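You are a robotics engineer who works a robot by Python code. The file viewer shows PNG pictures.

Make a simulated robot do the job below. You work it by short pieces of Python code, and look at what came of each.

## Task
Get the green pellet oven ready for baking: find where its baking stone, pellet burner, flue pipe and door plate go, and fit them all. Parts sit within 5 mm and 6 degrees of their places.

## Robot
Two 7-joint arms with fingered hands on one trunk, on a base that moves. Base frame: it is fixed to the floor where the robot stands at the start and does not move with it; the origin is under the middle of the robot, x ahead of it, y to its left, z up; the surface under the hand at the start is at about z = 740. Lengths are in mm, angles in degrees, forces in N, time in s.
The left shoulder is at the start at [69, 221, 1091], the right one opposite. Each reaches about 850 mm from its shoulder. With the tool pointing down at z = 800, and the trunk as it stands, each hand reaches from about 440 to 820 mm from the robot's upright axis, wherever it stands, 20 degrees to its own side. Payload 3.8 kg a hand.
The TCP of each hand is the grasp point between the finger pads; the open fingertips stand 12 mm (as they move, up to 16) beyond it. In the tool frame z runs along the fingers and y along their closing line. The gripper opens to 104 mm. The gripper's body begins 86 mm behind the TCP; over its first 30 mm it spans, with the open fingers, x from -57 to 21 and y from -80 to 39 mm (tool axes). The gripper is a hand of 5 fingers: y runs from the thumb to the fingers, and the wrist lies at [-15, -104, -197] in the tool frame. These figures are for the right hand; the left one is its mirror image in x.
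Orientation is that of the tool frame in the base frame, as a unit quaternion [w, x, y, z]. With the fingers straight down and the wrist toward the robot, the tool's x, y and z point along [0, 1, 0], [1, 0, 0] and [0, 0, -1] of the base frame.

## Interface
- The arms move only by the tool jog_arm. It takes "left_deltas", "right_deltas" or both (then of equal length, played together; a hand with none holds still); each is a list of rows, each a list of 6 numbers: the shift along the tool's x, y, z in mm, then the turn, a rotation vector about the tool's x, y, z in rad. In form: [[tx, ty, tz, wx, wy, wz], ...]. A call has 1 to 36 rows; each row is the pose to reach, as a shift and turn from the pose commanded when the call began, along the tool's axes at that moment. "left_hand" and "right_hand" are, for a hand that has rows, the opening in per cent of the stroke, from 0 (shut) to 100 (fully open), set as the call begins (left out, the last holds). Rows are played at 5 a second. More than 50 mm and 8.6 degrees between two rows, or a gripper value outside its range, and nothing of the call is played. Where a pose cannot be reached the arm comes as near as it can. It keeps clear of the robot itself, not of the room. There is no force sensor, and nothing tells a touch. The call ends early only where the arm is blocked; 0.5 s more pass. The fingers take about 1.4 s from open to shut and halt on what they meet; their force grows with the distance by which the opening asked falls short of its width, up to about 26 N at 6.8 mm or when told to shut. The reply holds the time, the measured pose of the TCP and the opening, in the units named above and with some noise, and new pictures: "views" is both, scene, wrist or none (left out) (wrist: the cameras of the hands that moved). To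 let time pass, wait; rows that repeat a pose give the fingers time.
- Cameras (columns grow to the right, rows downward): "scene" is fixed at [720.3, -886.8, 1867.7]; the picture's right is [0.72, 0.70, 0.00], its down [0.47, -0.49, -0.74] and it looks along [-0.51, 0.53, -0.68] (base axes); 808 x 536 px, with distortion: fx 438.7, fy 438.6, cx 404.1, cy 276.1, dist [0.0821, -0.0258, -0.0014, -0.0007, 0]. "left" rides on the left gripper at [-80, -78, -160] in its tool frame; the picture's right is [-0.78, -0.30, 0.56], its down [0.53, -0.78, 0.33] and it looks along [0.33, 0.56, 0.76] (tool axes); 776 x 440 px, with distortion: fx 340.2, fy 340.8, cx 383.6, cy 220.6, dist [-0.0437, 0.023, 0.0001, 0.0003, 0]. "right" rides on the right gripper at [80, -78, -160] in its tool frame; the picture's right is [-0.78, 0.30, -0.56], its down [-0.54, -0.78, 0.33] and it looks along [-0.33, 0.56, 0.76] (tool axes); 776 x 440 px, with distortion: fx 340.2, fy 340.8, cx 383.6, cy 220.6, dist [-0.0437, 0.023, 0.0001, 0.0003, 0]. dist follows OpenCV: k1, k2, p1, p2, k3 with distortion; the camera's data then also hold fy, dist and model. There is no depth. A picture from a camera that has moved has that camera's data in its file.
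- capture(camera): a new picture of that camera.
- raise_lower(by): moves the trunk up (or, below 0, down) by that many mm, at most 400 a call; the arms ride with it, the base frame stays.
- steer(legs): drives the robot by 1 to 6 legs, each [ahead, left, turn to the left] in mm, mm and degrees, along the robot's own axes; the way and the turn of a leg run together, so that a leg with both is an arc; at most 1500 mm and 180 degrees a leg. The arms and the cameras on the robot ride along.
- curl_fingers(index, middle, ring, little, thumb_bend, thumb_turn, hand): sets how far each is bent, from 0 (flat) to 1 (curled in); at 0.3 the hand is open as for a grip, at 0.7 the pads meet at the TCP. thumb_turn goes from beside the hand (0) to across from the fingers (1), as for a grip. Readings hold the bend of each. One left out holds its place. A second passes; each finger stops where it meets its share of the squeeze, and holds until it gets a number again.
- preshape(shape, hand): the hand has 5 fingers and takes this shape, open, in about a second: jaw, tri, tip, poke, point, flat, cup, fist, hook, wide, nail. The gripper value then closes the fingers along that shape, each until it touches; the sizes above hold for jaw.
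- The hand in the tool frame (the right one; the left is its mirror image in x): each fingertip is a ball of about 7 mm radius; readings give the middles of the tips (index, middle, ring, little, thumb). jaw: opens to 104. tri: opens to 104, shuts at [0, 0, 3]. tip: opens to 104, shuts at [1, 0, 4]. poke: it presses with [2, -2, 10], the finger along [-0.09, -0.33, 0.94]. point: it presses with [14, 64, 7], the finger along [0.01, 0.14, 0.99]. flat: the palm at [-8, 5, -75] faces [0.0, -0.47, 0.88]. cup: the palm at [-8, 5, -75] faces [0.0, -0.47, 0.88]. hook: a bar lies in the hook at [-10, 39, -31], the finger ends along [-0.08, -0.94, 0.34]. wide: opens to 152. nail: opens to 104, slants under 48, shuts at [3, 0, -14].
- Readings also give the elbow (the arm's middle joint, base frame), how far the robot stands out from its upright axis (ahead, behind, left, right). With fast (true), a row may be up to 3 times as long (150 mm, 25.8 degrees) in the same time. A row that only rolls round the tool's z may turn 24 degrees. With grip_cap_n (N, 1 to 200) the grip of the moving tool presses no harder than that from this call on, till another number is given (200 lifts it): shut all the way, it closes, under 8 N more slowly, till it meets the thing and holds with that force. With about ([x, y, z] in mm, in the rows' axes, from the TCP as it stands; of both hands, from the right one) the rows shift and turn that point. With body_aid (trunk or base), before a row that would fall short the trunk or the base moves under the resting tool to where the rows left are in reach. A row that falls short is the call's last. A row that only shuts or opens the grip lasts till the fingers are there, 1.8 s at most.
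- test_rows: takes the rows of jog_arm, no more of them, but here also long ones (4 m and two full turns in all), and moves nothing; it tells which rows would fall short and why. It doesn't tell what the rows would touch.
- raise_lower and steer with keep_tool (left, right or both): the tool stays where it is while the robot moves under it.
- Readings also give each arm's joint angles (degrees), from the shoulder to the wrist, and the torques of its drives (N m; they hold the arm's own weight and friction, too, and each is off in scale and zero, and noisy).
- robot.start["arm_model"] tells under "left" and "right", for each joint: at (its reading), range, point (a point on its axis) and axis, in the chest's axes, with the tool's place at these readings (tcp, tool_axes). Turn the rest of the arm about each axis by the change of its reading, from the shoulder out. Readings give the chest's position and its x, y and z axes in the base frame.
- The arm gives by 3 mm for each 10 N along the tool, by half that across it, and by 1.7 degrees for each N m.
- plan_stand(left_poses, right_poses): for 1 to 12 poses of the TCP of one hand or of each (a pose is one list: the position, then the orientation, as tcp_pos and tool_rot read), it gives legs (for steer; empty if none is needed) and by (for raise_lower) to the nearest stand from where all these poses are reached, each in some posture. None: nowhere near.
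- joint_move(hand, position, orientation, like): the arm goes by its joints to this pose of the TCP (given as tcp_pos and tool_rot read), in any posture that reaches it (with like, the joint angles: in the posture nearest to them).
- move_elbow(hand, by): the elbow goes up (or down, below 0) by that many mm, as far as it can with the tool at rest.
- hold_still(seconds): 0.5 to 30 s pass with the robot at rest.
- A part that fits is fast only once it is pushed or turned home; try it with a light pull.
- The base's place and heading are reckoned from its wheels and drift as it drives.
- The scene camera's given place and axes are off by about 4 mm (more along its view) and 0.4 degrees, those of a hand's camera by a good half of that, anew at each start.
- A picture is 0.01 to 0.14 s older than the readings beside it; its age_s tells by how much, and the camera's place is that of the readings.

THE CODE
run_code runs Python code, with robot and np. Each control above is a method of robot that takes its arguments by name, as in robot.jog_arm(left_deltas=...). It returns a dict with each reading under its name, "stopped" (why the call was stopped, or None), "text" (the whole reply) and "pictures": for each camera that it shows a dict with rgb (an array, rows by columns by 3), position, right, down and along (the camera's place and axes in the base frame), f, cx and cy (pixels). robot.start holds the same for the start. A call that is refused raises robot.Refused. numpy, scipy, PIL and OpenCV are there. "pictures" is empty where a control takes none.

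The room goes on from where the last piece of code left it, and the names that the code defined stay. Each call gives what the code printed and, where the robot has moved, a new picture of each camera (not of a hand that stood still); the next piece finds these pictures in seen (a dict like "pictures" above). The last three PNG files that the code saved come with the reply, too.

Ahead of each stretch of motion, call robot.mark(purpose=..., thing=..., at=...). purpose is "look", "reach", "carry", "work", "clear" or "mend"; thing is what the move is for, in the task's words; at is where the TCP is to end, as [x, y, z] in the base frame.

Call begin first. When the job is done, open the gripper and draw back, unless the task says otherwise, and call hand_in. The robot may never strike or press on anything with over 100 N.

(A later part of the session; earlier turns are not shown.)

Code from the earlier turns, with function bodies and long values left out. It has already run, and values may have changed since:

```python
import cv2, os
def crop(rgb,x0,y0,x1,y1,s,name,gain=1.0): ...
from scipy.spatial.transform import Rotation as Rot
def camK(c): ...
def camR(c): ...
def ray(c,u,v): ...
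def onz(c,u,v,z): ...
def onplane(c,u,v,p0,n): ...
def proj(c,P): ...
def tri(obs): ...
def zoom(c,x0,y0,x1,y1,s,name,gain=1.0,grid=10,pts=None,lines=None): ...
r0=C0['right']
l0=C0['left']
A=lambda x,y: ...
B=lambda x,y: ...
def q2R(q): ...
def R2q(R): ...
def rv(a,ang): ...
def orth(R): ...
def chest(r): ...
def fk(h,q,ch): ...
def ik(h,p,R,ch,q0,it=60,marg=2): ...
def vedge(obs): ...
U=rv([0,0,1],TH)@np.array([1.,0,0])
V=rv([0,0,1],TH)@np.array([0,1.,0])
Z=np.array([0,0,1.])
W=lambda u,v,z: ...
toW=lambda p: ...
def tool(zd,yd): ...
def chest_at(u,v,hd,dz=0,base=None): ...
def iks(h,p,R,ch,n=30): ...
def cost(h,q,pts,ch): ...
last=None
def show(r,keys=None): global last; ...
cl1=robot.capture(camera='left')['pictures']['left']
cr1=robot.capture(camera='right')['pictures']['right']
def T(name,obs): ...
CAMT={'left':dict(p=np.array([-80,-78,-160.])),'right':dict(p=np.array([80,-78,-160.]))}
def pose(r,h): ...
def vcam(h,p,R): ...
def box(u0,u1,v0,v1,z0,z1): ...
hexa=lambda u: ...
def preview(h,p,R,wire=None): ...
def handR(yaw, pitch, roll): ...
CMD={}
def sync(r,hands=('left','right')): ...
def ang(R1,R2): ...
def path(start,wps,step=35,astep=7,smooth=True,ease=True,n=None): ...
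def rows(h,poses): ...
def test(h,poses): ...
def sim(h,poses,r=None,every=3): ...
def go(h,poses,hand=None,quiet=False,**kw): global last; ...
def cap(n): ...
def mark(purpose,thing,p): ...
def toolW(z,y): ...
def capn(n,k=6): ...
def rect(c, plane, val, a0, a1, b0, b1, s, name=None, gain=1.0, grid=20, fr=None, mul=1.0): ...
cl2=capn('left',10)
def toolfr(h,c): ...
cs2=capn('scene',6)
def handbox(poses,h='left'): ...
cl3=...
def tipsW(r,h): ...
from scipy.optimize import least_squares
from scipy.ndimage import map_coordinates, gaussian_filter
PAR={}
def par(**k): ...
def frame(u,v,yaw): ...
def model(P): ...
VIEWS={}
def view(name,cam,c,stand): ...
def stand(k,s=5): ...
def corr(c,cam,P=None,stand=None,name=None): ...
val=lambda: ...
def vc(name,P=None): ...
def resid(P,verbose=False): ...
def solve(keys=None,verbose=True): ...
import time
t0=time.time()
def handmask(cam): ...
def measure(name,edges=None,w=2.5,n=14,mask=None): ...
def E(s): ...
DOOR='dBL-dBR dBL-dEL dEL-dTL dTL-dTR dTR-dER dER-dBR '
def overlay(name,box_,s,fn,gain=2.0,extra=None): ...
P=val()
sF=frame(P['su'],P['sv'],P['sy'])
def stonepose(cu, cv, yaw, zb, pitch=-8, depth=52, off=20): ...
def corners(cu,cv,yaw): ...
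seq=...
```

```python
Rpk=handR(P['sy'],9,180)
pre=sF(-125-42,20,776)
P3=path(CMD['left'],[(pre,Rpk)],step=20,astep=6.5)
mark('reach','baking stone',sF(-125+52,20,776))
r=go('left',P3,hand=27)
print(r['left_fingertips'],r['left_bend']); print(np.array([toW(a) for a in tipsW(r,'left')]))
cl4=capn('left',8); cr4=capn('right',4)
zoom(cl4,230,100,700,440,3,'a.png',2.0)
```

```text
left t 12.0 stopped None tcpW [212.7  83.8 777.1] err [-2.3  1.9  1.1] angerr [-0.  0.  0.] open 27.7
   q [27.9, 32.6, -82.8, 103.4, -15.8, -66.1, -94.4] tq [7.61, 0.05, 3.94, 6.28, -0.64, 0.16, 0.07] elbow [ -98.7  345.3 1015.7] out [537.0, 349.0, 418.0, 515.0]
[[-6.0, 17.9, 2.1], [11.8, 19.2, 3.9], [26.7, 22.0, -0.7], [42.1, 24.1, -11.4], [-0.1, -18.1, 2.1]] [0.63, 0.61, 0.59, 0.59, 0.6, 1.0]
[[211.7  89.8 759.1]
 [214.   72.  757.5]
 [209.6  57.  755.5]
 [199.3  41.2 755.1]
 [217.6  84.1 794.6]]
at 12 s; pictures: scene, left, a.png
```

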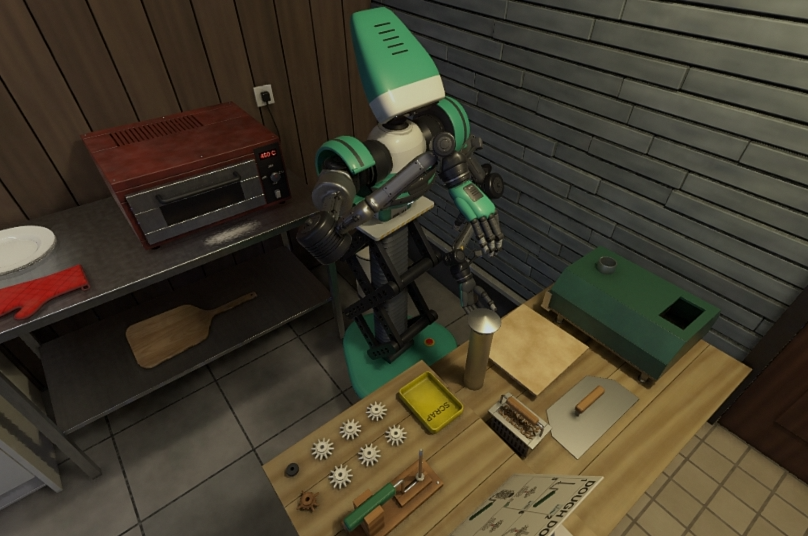

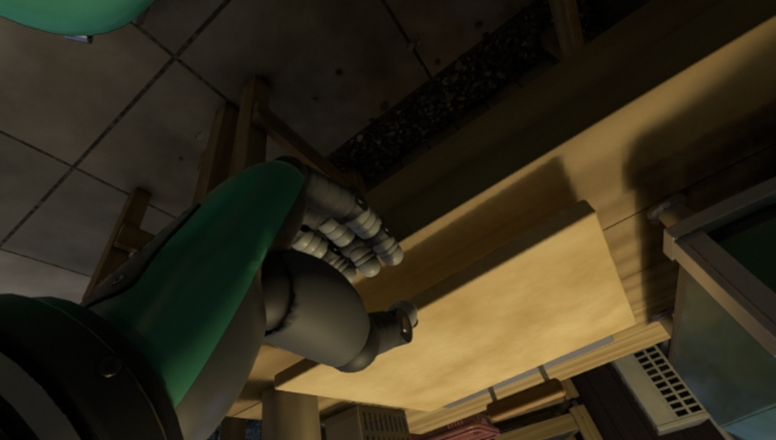

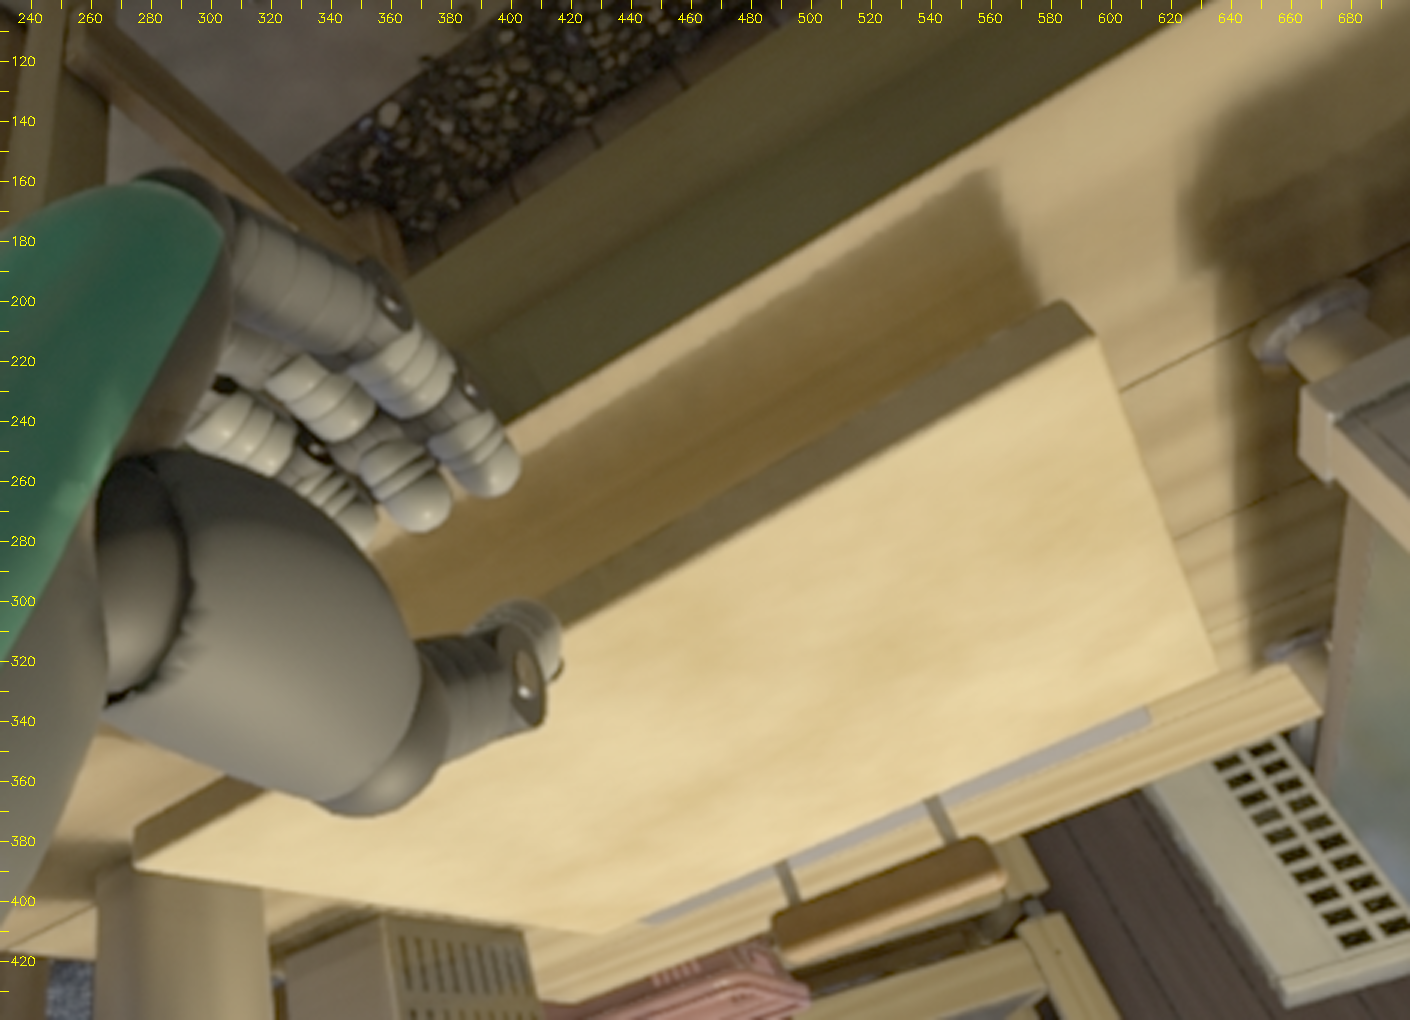

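```python
def intool(c,h,uv,x):
    c=corr(c,h); c0=dict(c)
    p,R=pose(last,h); return (R.T@(onplane(c,*uv,p+R@np.array([x,0,0]),R[:,0])-p)).round(1).tolist()
for n,uv,xs in (('PIP',(361,200),(-14,-15,-17)),('DIP',(387,229),(-12,-13,-14)),('IP',(405,327),(-7,-8,-10)),('tMCP',(352,345),(0,-4,-8)),('thenar',(320,305),(0,-5,-10)),('base',(275,292),(0,-5,-10))):
    print(n,[intool(cl4,'left',uv,x) for x in xs])
cs4=capn('scene',8)
zoom(cs4,440,260,530,340,12,'a.png',2.0)
view('l4','left',cl4,1); VIEWS['l4']['pts']=[('sNL',594.5,211),('sNbL',584,199),('sFL',635.5,322),('sNR',274.3,388.3),('sFR',431,411),('ledgeTR',675,240)]
measure('l4',E('sNL-sNR-.02-.5 sNbL-sNbR-.02-.45 sNL-sFL sNR-sFR tL-tR'),w=3); solve(verbose=False); measure('l4',w=2); solve(verbose=False)
P=val(); print({k:round(P[k],1) for k in 'su sv sy sz st zt tu ou ov oy zf wi gi'.split()})
```

```text
PIP [[-14.0, 32.9, -31.9], [-15.0, 31.1, -33.9], [-17.0, 27.6, -37.9]]
DIP [[-12.0, 24.1, -8.8], [-13.0, 22.5, -11.0], [-14.0, 20.9, -13.3]]
IP [[-7.0, -33.2, -17.8], [-8.0, -33.9, -19.8], [-10.0, -35.2, -23.8]]
tMCP [[0.0, -40.7, -51.4], [-4.0, -42.7, -56.9], [-8.0, -44.7, -62.4]]
thenar [[0.0, -26.2, -64.8], [-5.0, -29.6, -70.8], [-10.0, -33.0, -76.9]]
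base [[0.0, -24.9, -85.7], [-5.0, -28.4, -90.4], [-10.0, -31.9, -95.1]]
{'su': 383.8, 'sv': 67.6, 'sy': 2.2, 'sz': 774.4, 'st': 10.5, 'zt': 737.6, 'tu': 233.4, 'ou': 314.1, 'ov': 377.0, 'oy': -0.5, 'zf': 795.9, 'wi': 134.7, 'gi': 136.1}
at 12 s; pictures: a.png
```

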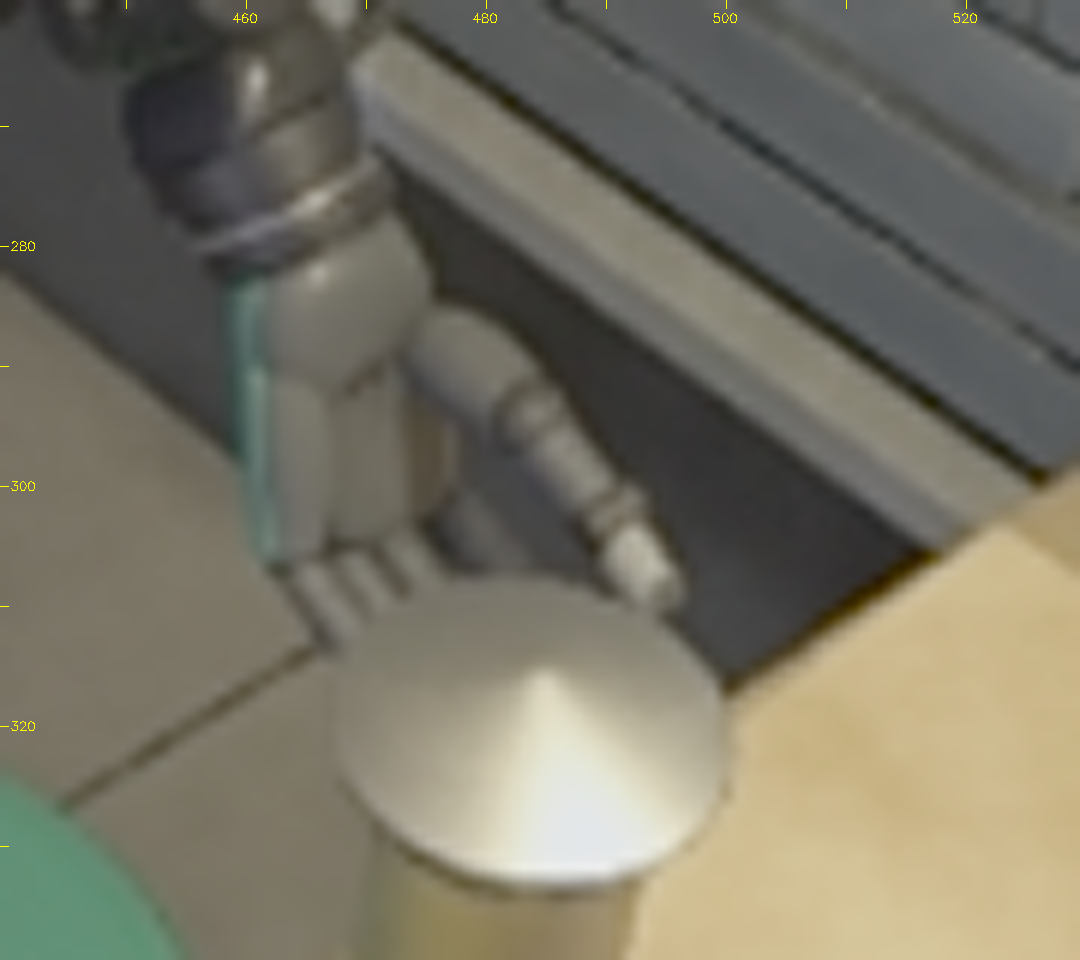

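```python
P=val(); sF=frame(P['su'],P['sv'],P['sy']); oF=frame(P['ou'],P['ov'],P['oy'])
OFF={'left':np.array(last['left_tcp_pos'])-CMD['left'][0]}
def meanpose(h,k=6):
    rs=[robot.capture(camera=h) for _ in range(k)]
    if h+'_tcp_pos' not in rs[0]: 
        cs=[x['pictures'][h] for x in rs]; Rs=[camR(c)@CAMT[h]['R'].T for c in cs]; ps=[c['position']-R@CAMT[h]['p'] for c,R in zip(cs,Rs)]
    else: ps=[pose(x,h)[0] for x in rs]; Rs=[pose(x,h)[1] for x in rs]
    return np.mean(ps,0),orth(np.mean(Rs,0))
pm,Rm=meanpose('left'); print(toW(pm-CMD['left'][0]),ang(Rm,CMD['left'][1]))
CMD['left']=(pm,CMD['left'][1])
Rpk=handR(P['sy'],-19.5,180)
pre=sF(-125-66,19,806.0)
r=go('left',path(CMD['left'],[(pre,Rpk)],step=20,astep=5.5),hand=100)
print(np.array([toW(a) for a in tipsW(r,'left')]))
pm,Rm=meanpose('left'); print(toW(pm),toW(pm-CMD['left'][0]))
cl5=capn('left',8); zoom(cl5,230,0,776,340,2.6,'a.png',2.0)
cs5=capn('scene',8); zoom(cs5,430,260,530,350,11,'b.png',2.0)
```

```text
[-3.4 -0.1  1.5] 0.287901124739937
left t 13.8 stopped None tcpW [191.3  78.4 806.4] err [-0.9 -0.7  0.4] angerr [ 0.1 -0.1 -0.4] open 96.1
   q [21.3, 29.9, -88.9, 93.9, -58.7, -69.3, -70.2] tq [6.01, 0.68, 2.62, 6.47, -0.85, -0.32, -0.01] elbow [-124.6  326.1  999. ] out [537.0, 349.0, 405.0, 515.0]
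[[213.2  84.9 753.3]
 [215.1  68.5 752.9]
 [212.5  50.8 751.3]
 [194.4  36.3 747.8]
 [173.2  78.  862. ]]
[190.8  79.1 804.4] [-1.4 -0.1 -1.6]
at 16 s; pictures: scene, left, a.png, b.png
```

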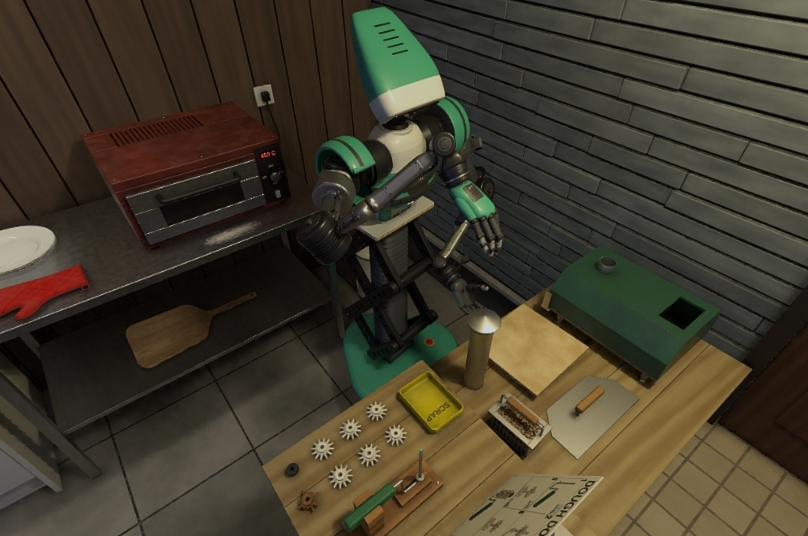

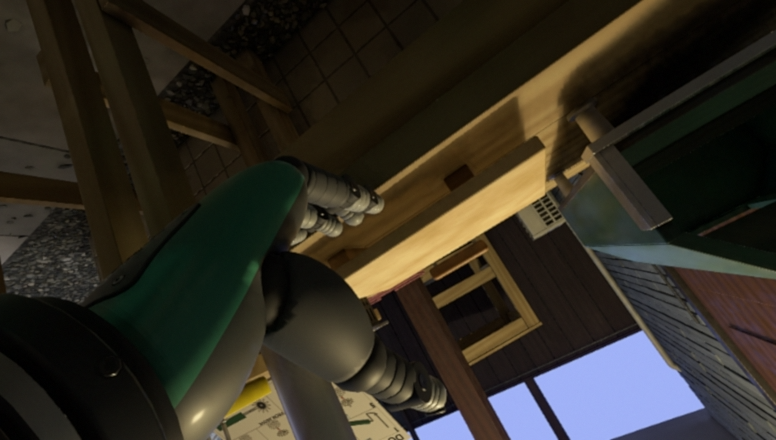

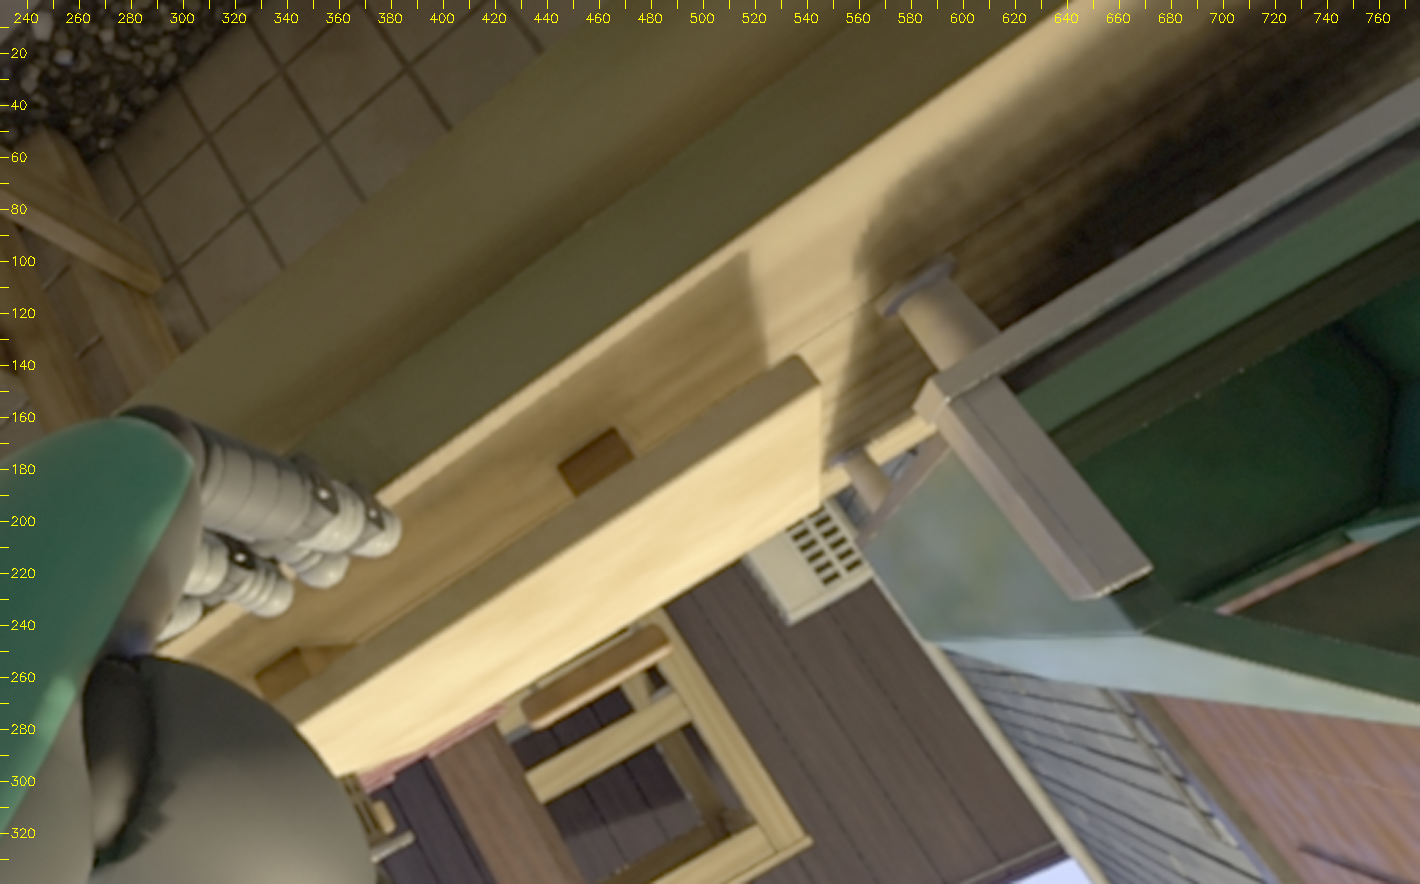

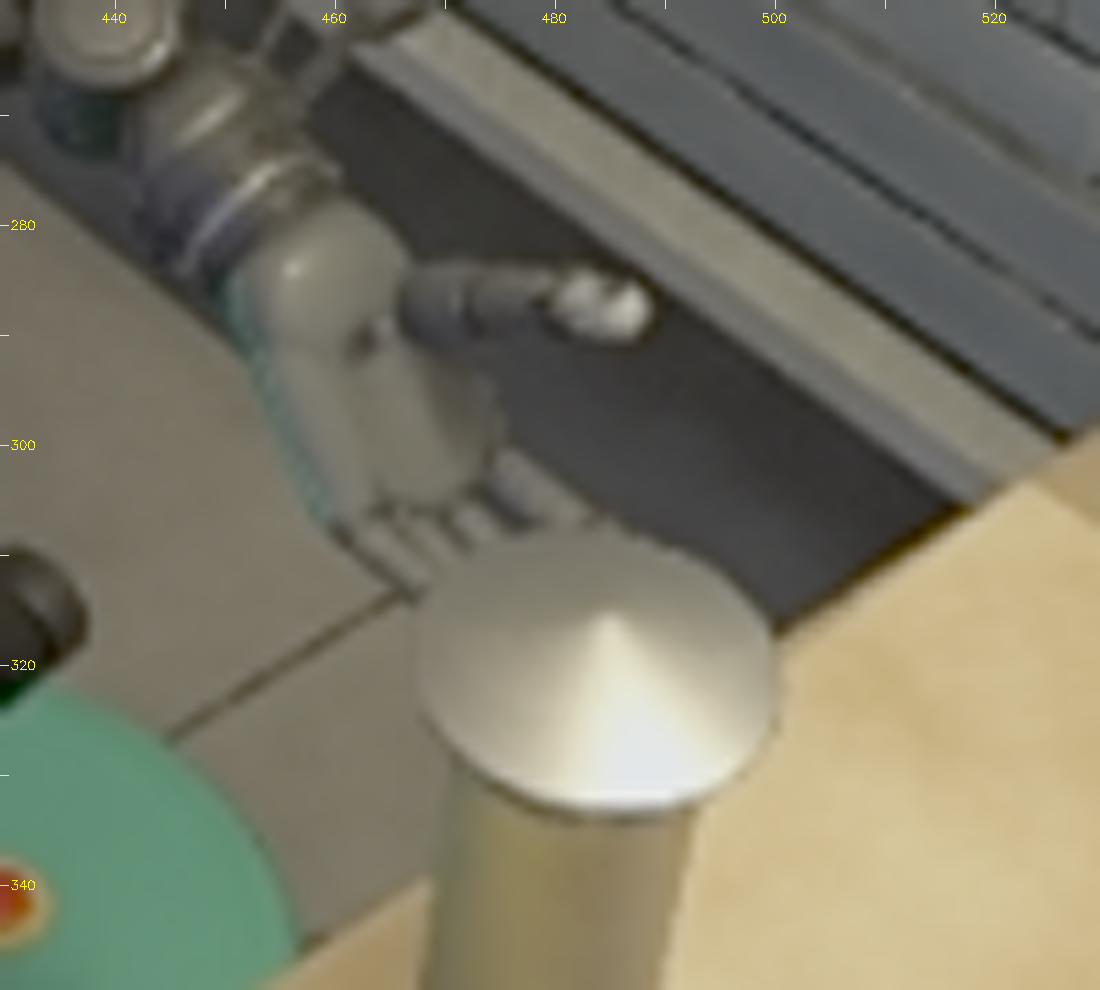

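```python
rr=robot.capture(camera='left'); print(rr.keys())
view('l5','left',cl5,1); VIEWS['l5']['pts']=[('sNL',545.7,147),('sNbL',536.5,135.3),('sFL',545.5,191),('ledgeTR',593,160),('giTR',673.5,217.7),('giBR',614.5,143.5),('eaveBR',586,246)][:6]
measure('l5',E('sNL-sNR-.02-.6 sNbL-sNbR-.02-.6 sFL-sFR-.05-.7 tL-tR ledgeBL-ledgeBR ledgeTL-ledgeTR giBR-giTR floorL-floorR barL-barR'),w=2.5); solve(verbose=False); measure('l5',w=2); solve(verbose=False)
P=val(); print({k:round(P[k],1) for k in 'su sv sy sz st zt tu ou ov oy zf wi gi bar lf gf zl'.split()})
print({k:round(v,2) for k,v in P.items() if k.startswith('l5') or k.startswith('left')})
if 'left_fingertips' in rr:
    print(rr['left_opening'],rr['left_fingertips']); print(np.array([toW(a) for a in tipsW(rr,'left')]))
overlay('l5',(300,0,776,300),3,'a.png')
```

```text
dict_keys(['stopped', 'text', 'taken', 'pictures'])
{'su': 383.6, 'sv': 67.7, 'sy': 2.2, 'sz': 774.7, 'st': 10.6, 'zt': 737.8, 'tu': 233.2, 'ou': 313.9, 'ov': 377.0, 'oy': -0.4, 'zf': 796.1, 'wi': 134.8, 'gi': 135.9, 'bar': 252.4, 'lf': 12.6, 'gf': 8.7, 'zl': 789.2}
{'left_t0': 0.86, 'left_r0': 0.16, 'left_t1': 0.98, 'left_r1': -0.07, 'left_t2': 3.08, 'left_r2': -0.19, 'l5_t0': -0.12, 'l5_r0': 0.0, 'l5_t1': 0.06, 'l5_r1': -0.06, 'l5_t2': 0.2, 'l5_r2': 0.0}
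at 18 s; pictures: a.png
```

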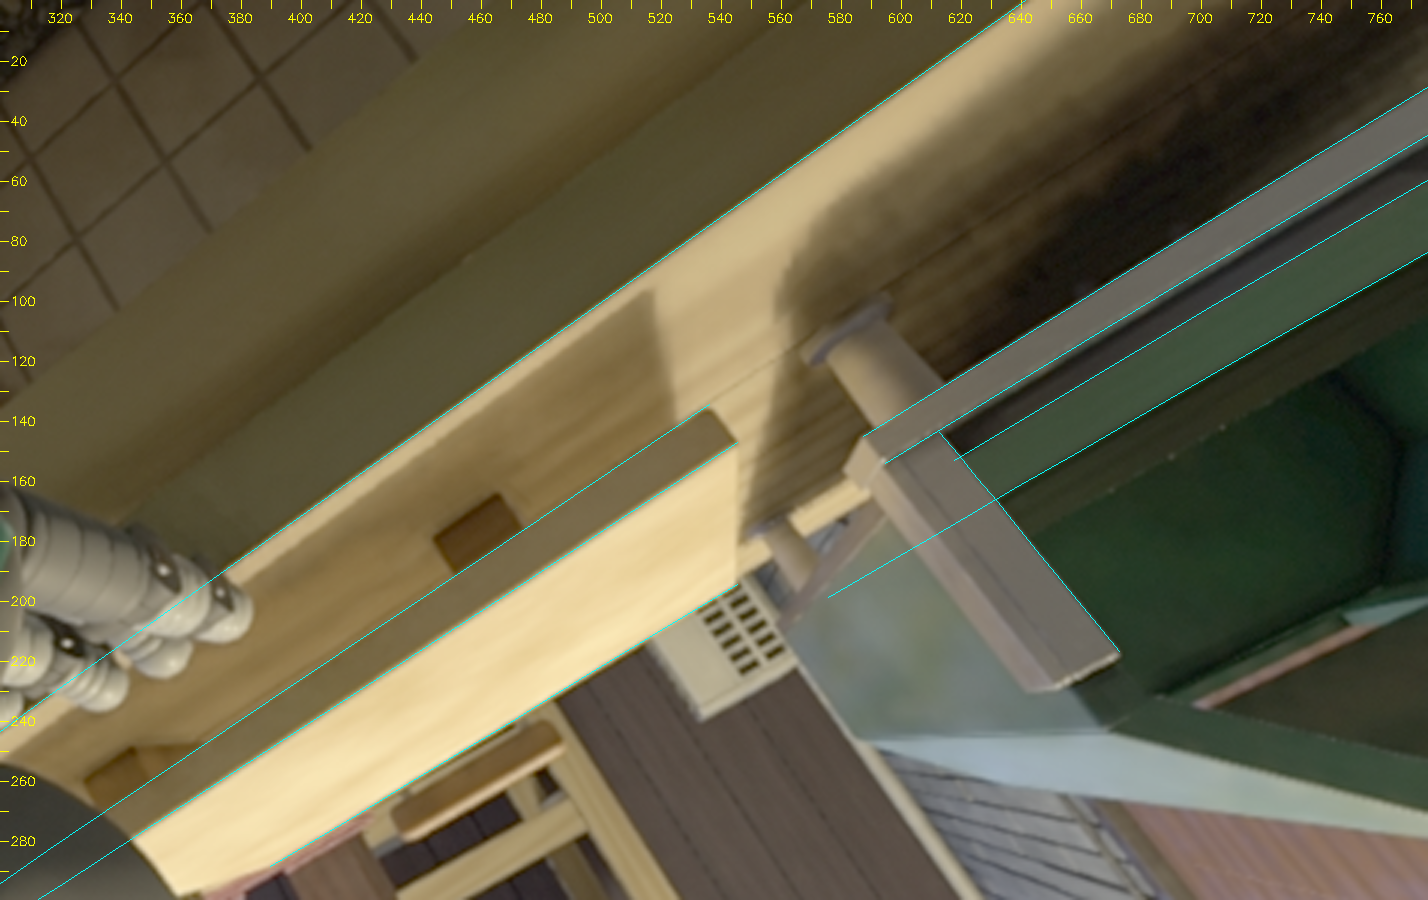

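```python
sF=frame(P['su'],P['sv'],P['sy'])
mid=sF(-125-50,19.5,807.5); pin=sF(-125+66-22.5+1.4,19.5,807.5)
r=go('left',path(CMD['left'],[(mid,Rpk),(pin,Rpk)],step=14))
print(r['left_opening'],r['left_fingertips']); print(np.array([toW(a) for a in tipsW(r,'left')]))
pm,Rm=meanpose('left'); print(toW(pm),toW(pm-CMD['left'][0]))
cl6=capn('left',8); cr6=capn('right',4); M=model(val())
SL=[[M[k] for k in ('sNL','sFL','sFR','sNR','sNL')],[M['sNbL'],M['sNbR']]]
def plines(c,Ls,n=10):
    out=[]
    for L in Ls:
        for a,b in zip(L[:-1],L[1:]):
            X=np.linspace(a,b,n); q=(X-c['position'])@camR(c); ok=(q[:,2]>15)&(np.hypot(q[:,0],q[:,1])<1.6*q[:,2])
            if ok.sum()>1: out.append(proj(c,X[ok]))
    return out
zoom(cl6,200,0,776,440,2.4,'a.png',2.0,lines=plines(corr(cl6,'left'),SL))
zoom(cr6,0,90,340,420,3,'b.png',1.6,lines=plines(corr(cr6,'right'),SL))
```

```text
left t 22.8 stopped stopped in row 6 (left hand): the arm was blocked; the commanded pose is now the measured one tcpW [215.1  79.5 805.2] err [-87.7  -4.6  -2.3] angerr [-0.3  4.6 -1.7] open 96.9
   q [24.0, 30.6, -87.0, 95.4, -50.2, -64.6, -75.0] tq [6.17, 1.79, 3.22, 4.23, -0.16, 0.0, 0.08] elbow [-111.9  331.3 1004.1] out [536.0, 350.0, 409.0, 515.0]
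t: 22.8
left_tcp_pos: [223.5, 51.5, 805.2]
left_tool_rot: [-0.526, 0.406, -0.455, 0.593]
left_opening: 96.9
left_shape: jaw
left_bend: [0.35, 0.33, 0.33, 0.35, 0.33, 0.98]
left_fingertips: [[-6.6, 48.6, 5.8], [11.0, 56.1, 4.0], [26.7, 56.4, -0.6], [41.9, 53.4, -16.6], [0.2, -53.9, 2.8]]
left_joint angles: [24.0, 30.6, -87.0, 95.4, -50.2, -64.6, -75.0]
left_joint torques: [6.17, 1.79, 3.22, 4.23, -0.16, 0.0, 0.08]
left_elbow: [-68.9, 342.8, 1004.1]
right_tcp_pos: [268.9, -183.9, 1248.2]
right_tool_rot: [0.001, 0.706, 0.709, 0.0]
right_opening: 103.6
right_shape: jaw
right_bend: [0.3, 0.3, 0.3, 0.3, 0.3, 0.97]
right_fingertips: [[5.9, 57.8, 2.9], [-11.1, 59.4, 3.4], [-28.5, 58.2, -0.7], [-42.7, 56.9, -18.7], [-0.7, -58.8, 1.7]]
right_joint angles: [90.6, 52.2, -52.6, 114.6, -109.2, 103.3, -127.6]
right_joint torques: [17.26, 0.08, 6.8, -0.08, -0.27, -0.55, -0.14]
right_elbow: [29.8, -438.0, 1261.5]
left joints allow a turn about the tool's z of: [90.0, -140.0]
trunk travel left (down, up): [-324.0, 132.0]
robot x, y, heading: [-190.0, -1.5, 0.4]
stands out: [536.0, 350.0, 409.0, 515.0]
chest position: [-209.5, 0.4, 1253.1]
chest axes: [[0.9989, 0.0023, -0.0469], [-0.0023, 1.0, 0.0], [0.0469, 0.0001, 0.9989]]
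stopped in row 6 (left hand): the arm was blocked; the commanded pose is now the measured one
96.9 [[-6.6, 48.6, 5.8], [11.0, 56.1, 4.0], [26.7, 56.4, -0.6], [41.9, 53.4, -16.6], [0.2, -53.9, 2.8]]
[[233.1  86.1 759.7]
 [233.5  68.5 752. ]
 [229.3  52.8 750.6]
 [213.2  37.4 749.4]
 [204.   79.3 858. ]]
[215.6  77.9 803.2] [ 0.4 -1.6 -2. ]
at 23 s; pictures: scene, left, a.png, b.png
```

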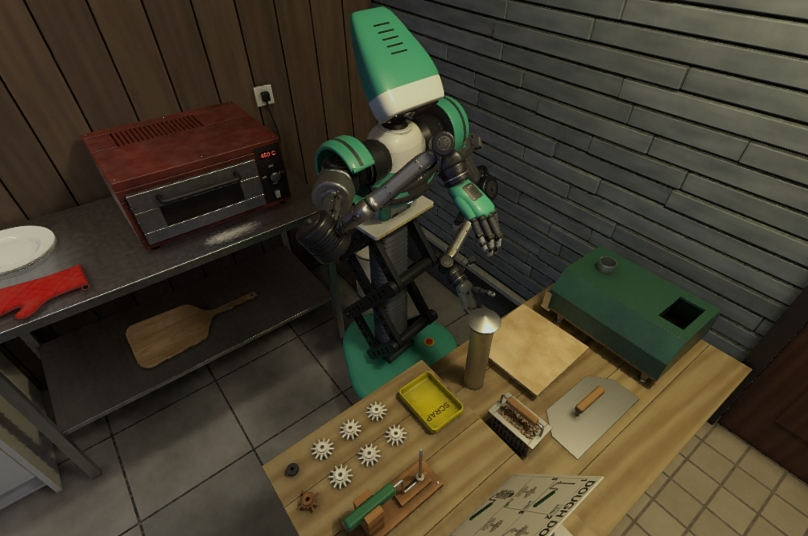

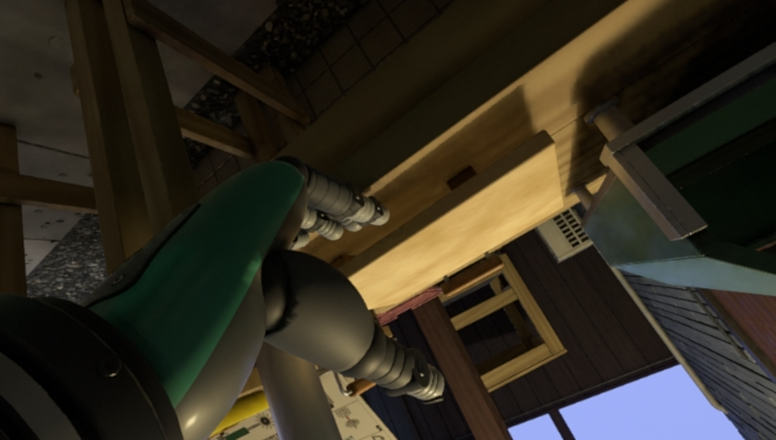

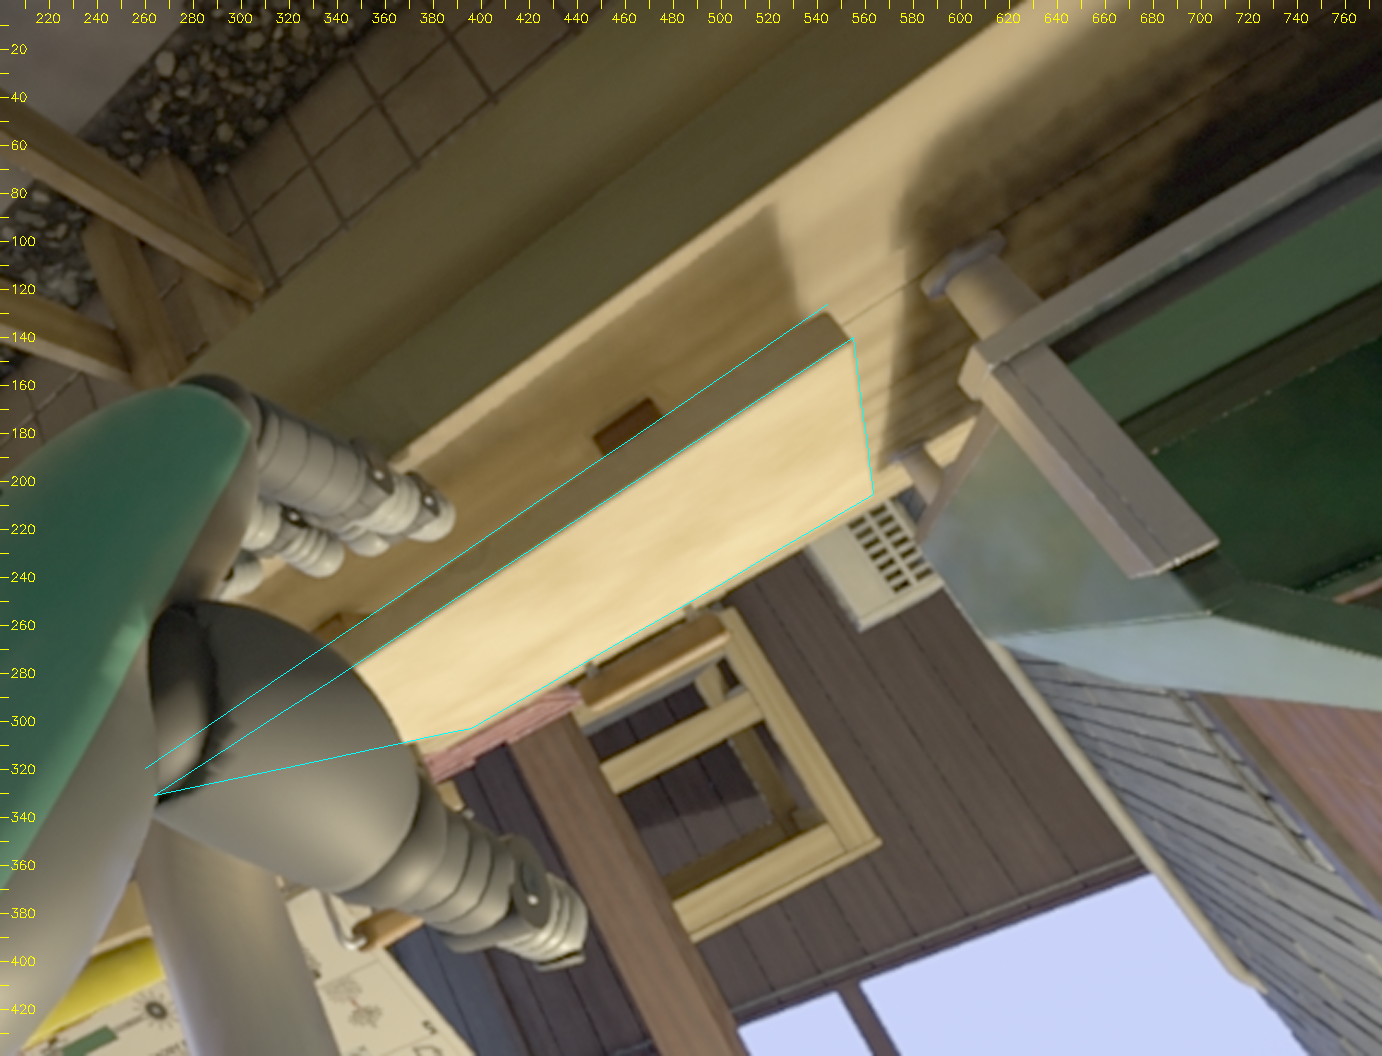

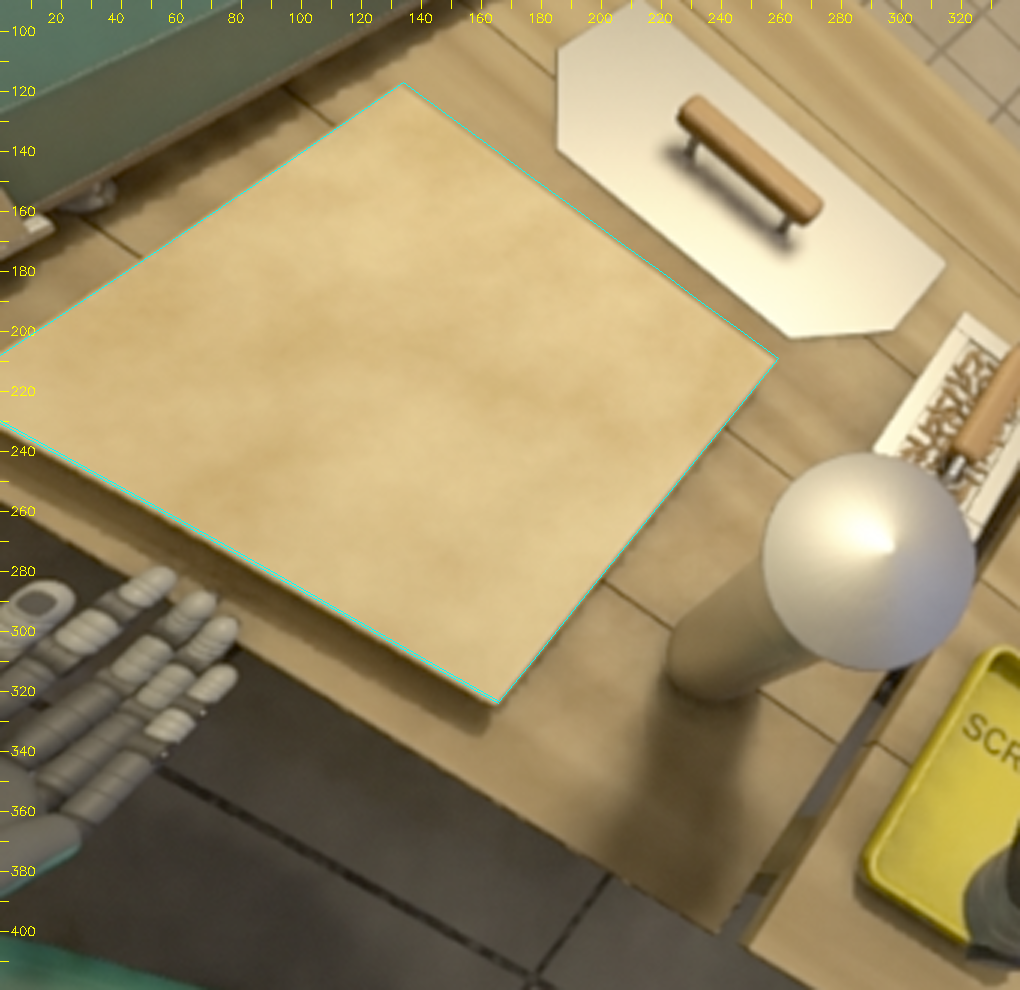

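```python
cs6=capn('scene',8)
tw=tipsW(last,'left'); TE=[[M['tL'],M['tR']]]
c=corr(cl6,'left'); zoom(c,260,140,420,280,8,'a.png',2.0,pts=proj(c,tw),lines=plines(c,TE,40))
c=corr(cr6,'right'); zoom(c,0,255,120,400,8,'b.png',1.8,pts=proj(c,tw),lines=plines(c,TE,40))
c=corr(cs6,'scene'); zoom(c,400,200,530,350,8,'c.png',2.0,pts=proj(c,tw),lines=plines(c,TE,40))
print(camR(cl6).T@Z)
```

```text
[ 0.4  0.8 -0.3]
at 23 s; pictures: a.png, b.png, c.png
```

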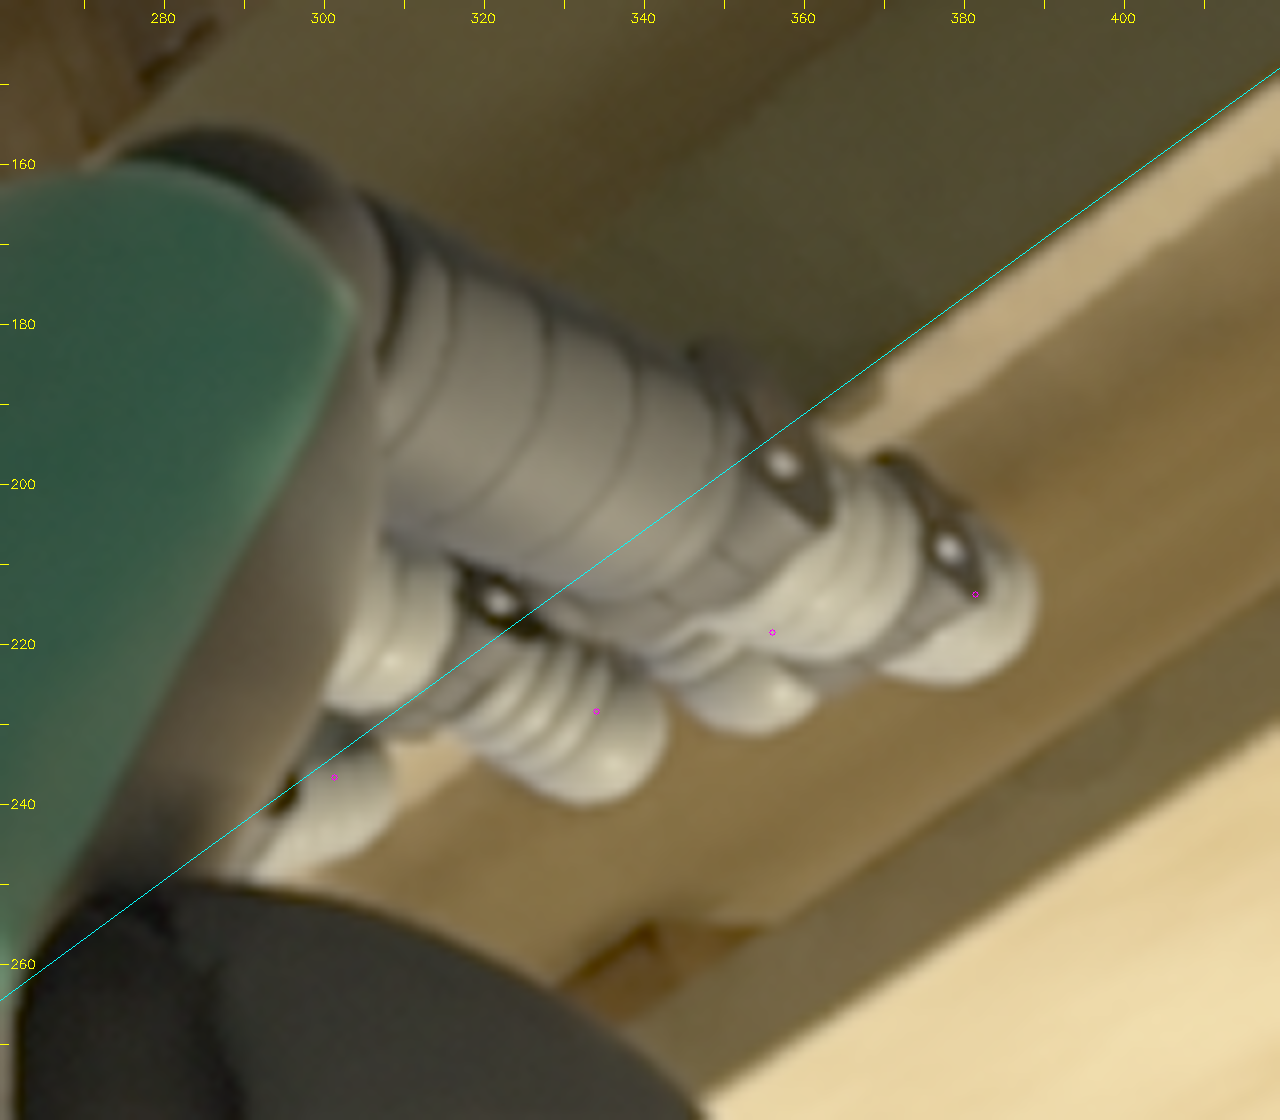

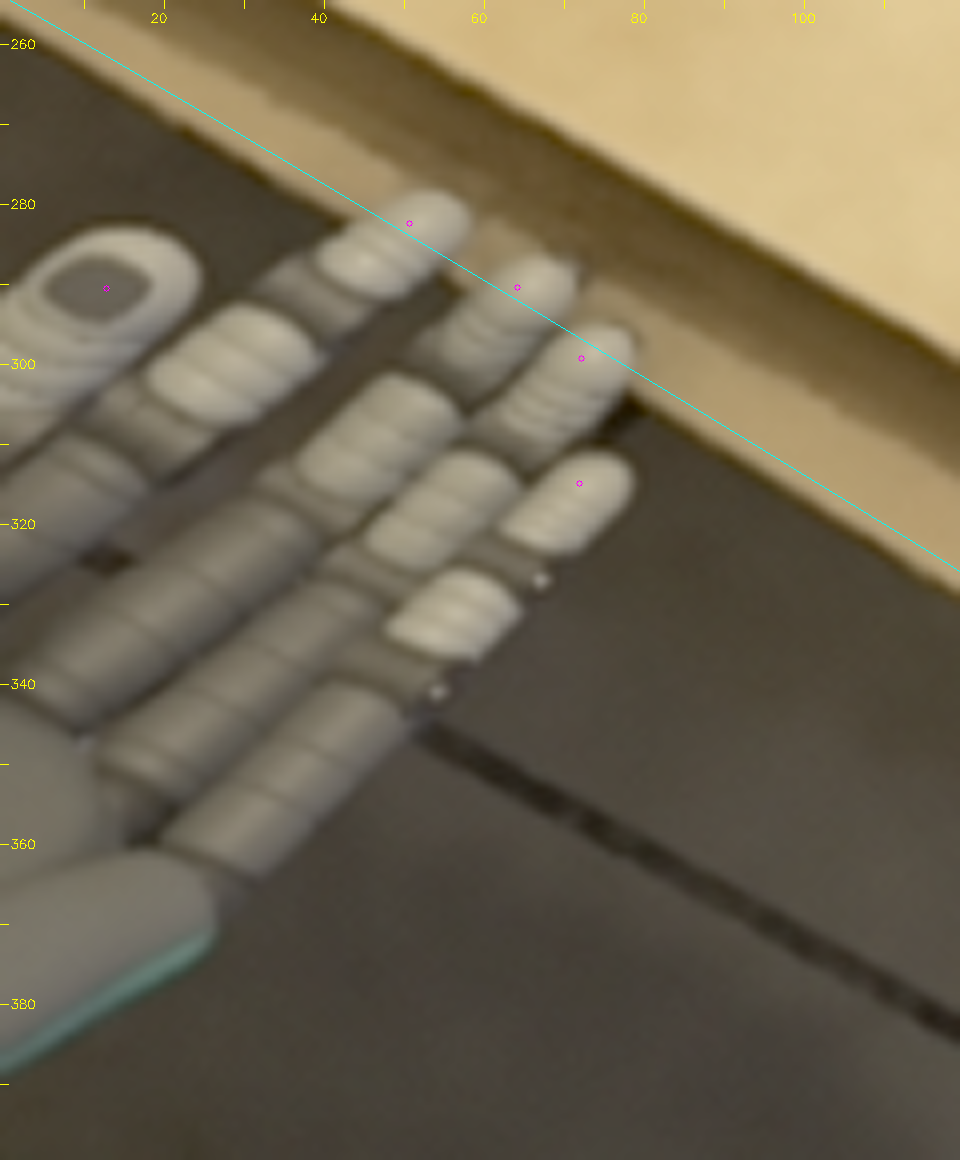

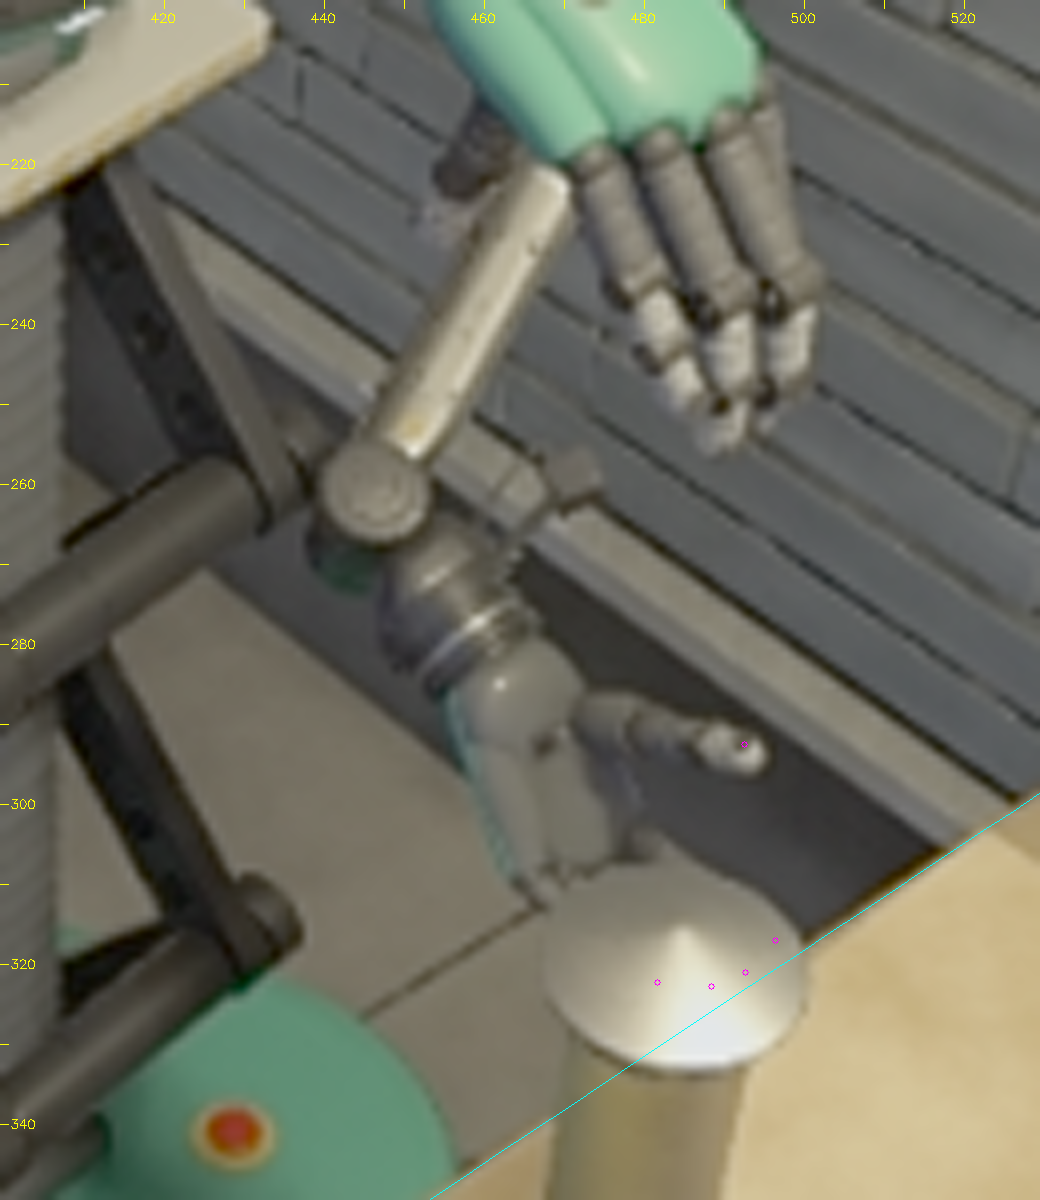

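```python
cL=corr(cl6,'left'); cR=corr(cr6,'right'); pm,Rm=meanpose('left')
def tt(n,obs):
    p,e=tri(obs); print(n,'W',toW(p),'tool',Rm.T@(p-pm),e)
tt('index tip',[(cL,378.5,215),(cR,52.5,283)])
tt('mid tip',[(cL,353.5,221),(cR,66,290.5)])
tt('ring tip',[(cL,333,230.5),(cR,73.5,299.5)])
tt('little tip',[(cL,299.5,238),(cR,73,315.5)])
tt('index PIP bolt',[(cL,358,196.5),(cR,10,303)])
tt('index DIP bolt',[(cL,378.5,207.5),(cR,32,287.5)])
tt('ring DIP bolt',[(cL,322.5,214.5),(cR,57.5,305.5)])
print(np.array([Rm.T@(onz(cR,*uv,z)-pm) for uv,z in (((15,307),752),((36,316),750),((44,327),748),((48,338),748),((2,343),752),((12,355),752),((22,366),754))]))
print(toW(onplane(cL,348,182,pm+Rm@np.array([-17,0,0]),Rm[:,0])),toW(onplane(cL,285,155.5,pm+Rm@np.array([-14,0,0]),Rm[:,0])))
print(toW(pm),np.degrees(np.arcsin(Rm[2,2])))
```

```text
index tip W [233.6  84.  759.1] tool [-5.9 47.2  6.3] [0.2, 0.2]
mid tip W [234.3  66.3 752.3] tool [11.8 54.   4.9] [0.5, 0.5]
ring tip W [229.8  51.2 751.1] tool [26.8 54.   0.1] [0.0, 0.0]
little tip W [213.2  35.9 749.5] tool [ 41.9  51.2 -16.7] [0.1, 0.1]
index PIP bolt W [191.   95.6 762.4] tool [-18.2  33.2 -33.9] [1.4, 1.4]
index DIP bolt W [216.8  93.8 762.8] tool [-15.9  39.4  -8.9] [1.5, 1.5]
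ring DIP bolt W [213.7  59.3 746. ] tool [ 18.5  54.7 -16.7] [1.3, 1.3]
[[-14.7  43.1 -37.3]
 [ 10.1  45.5 -36.1]
 [ 26.9  45.8 -43. ]
 [ 40.7  43.6 -51.3]
 [  8.7  33.3 -74.3]
 [ 27.3  31.8 -80.5]
 [ 45.4  28.5 -85.2]]
[187.1  94.3 753.6] [146.8  90.7 748.7]
[215.6  77.9 803.2] 14.792300939290753
at 23 s; pictures: none, as the robot has not moved
```

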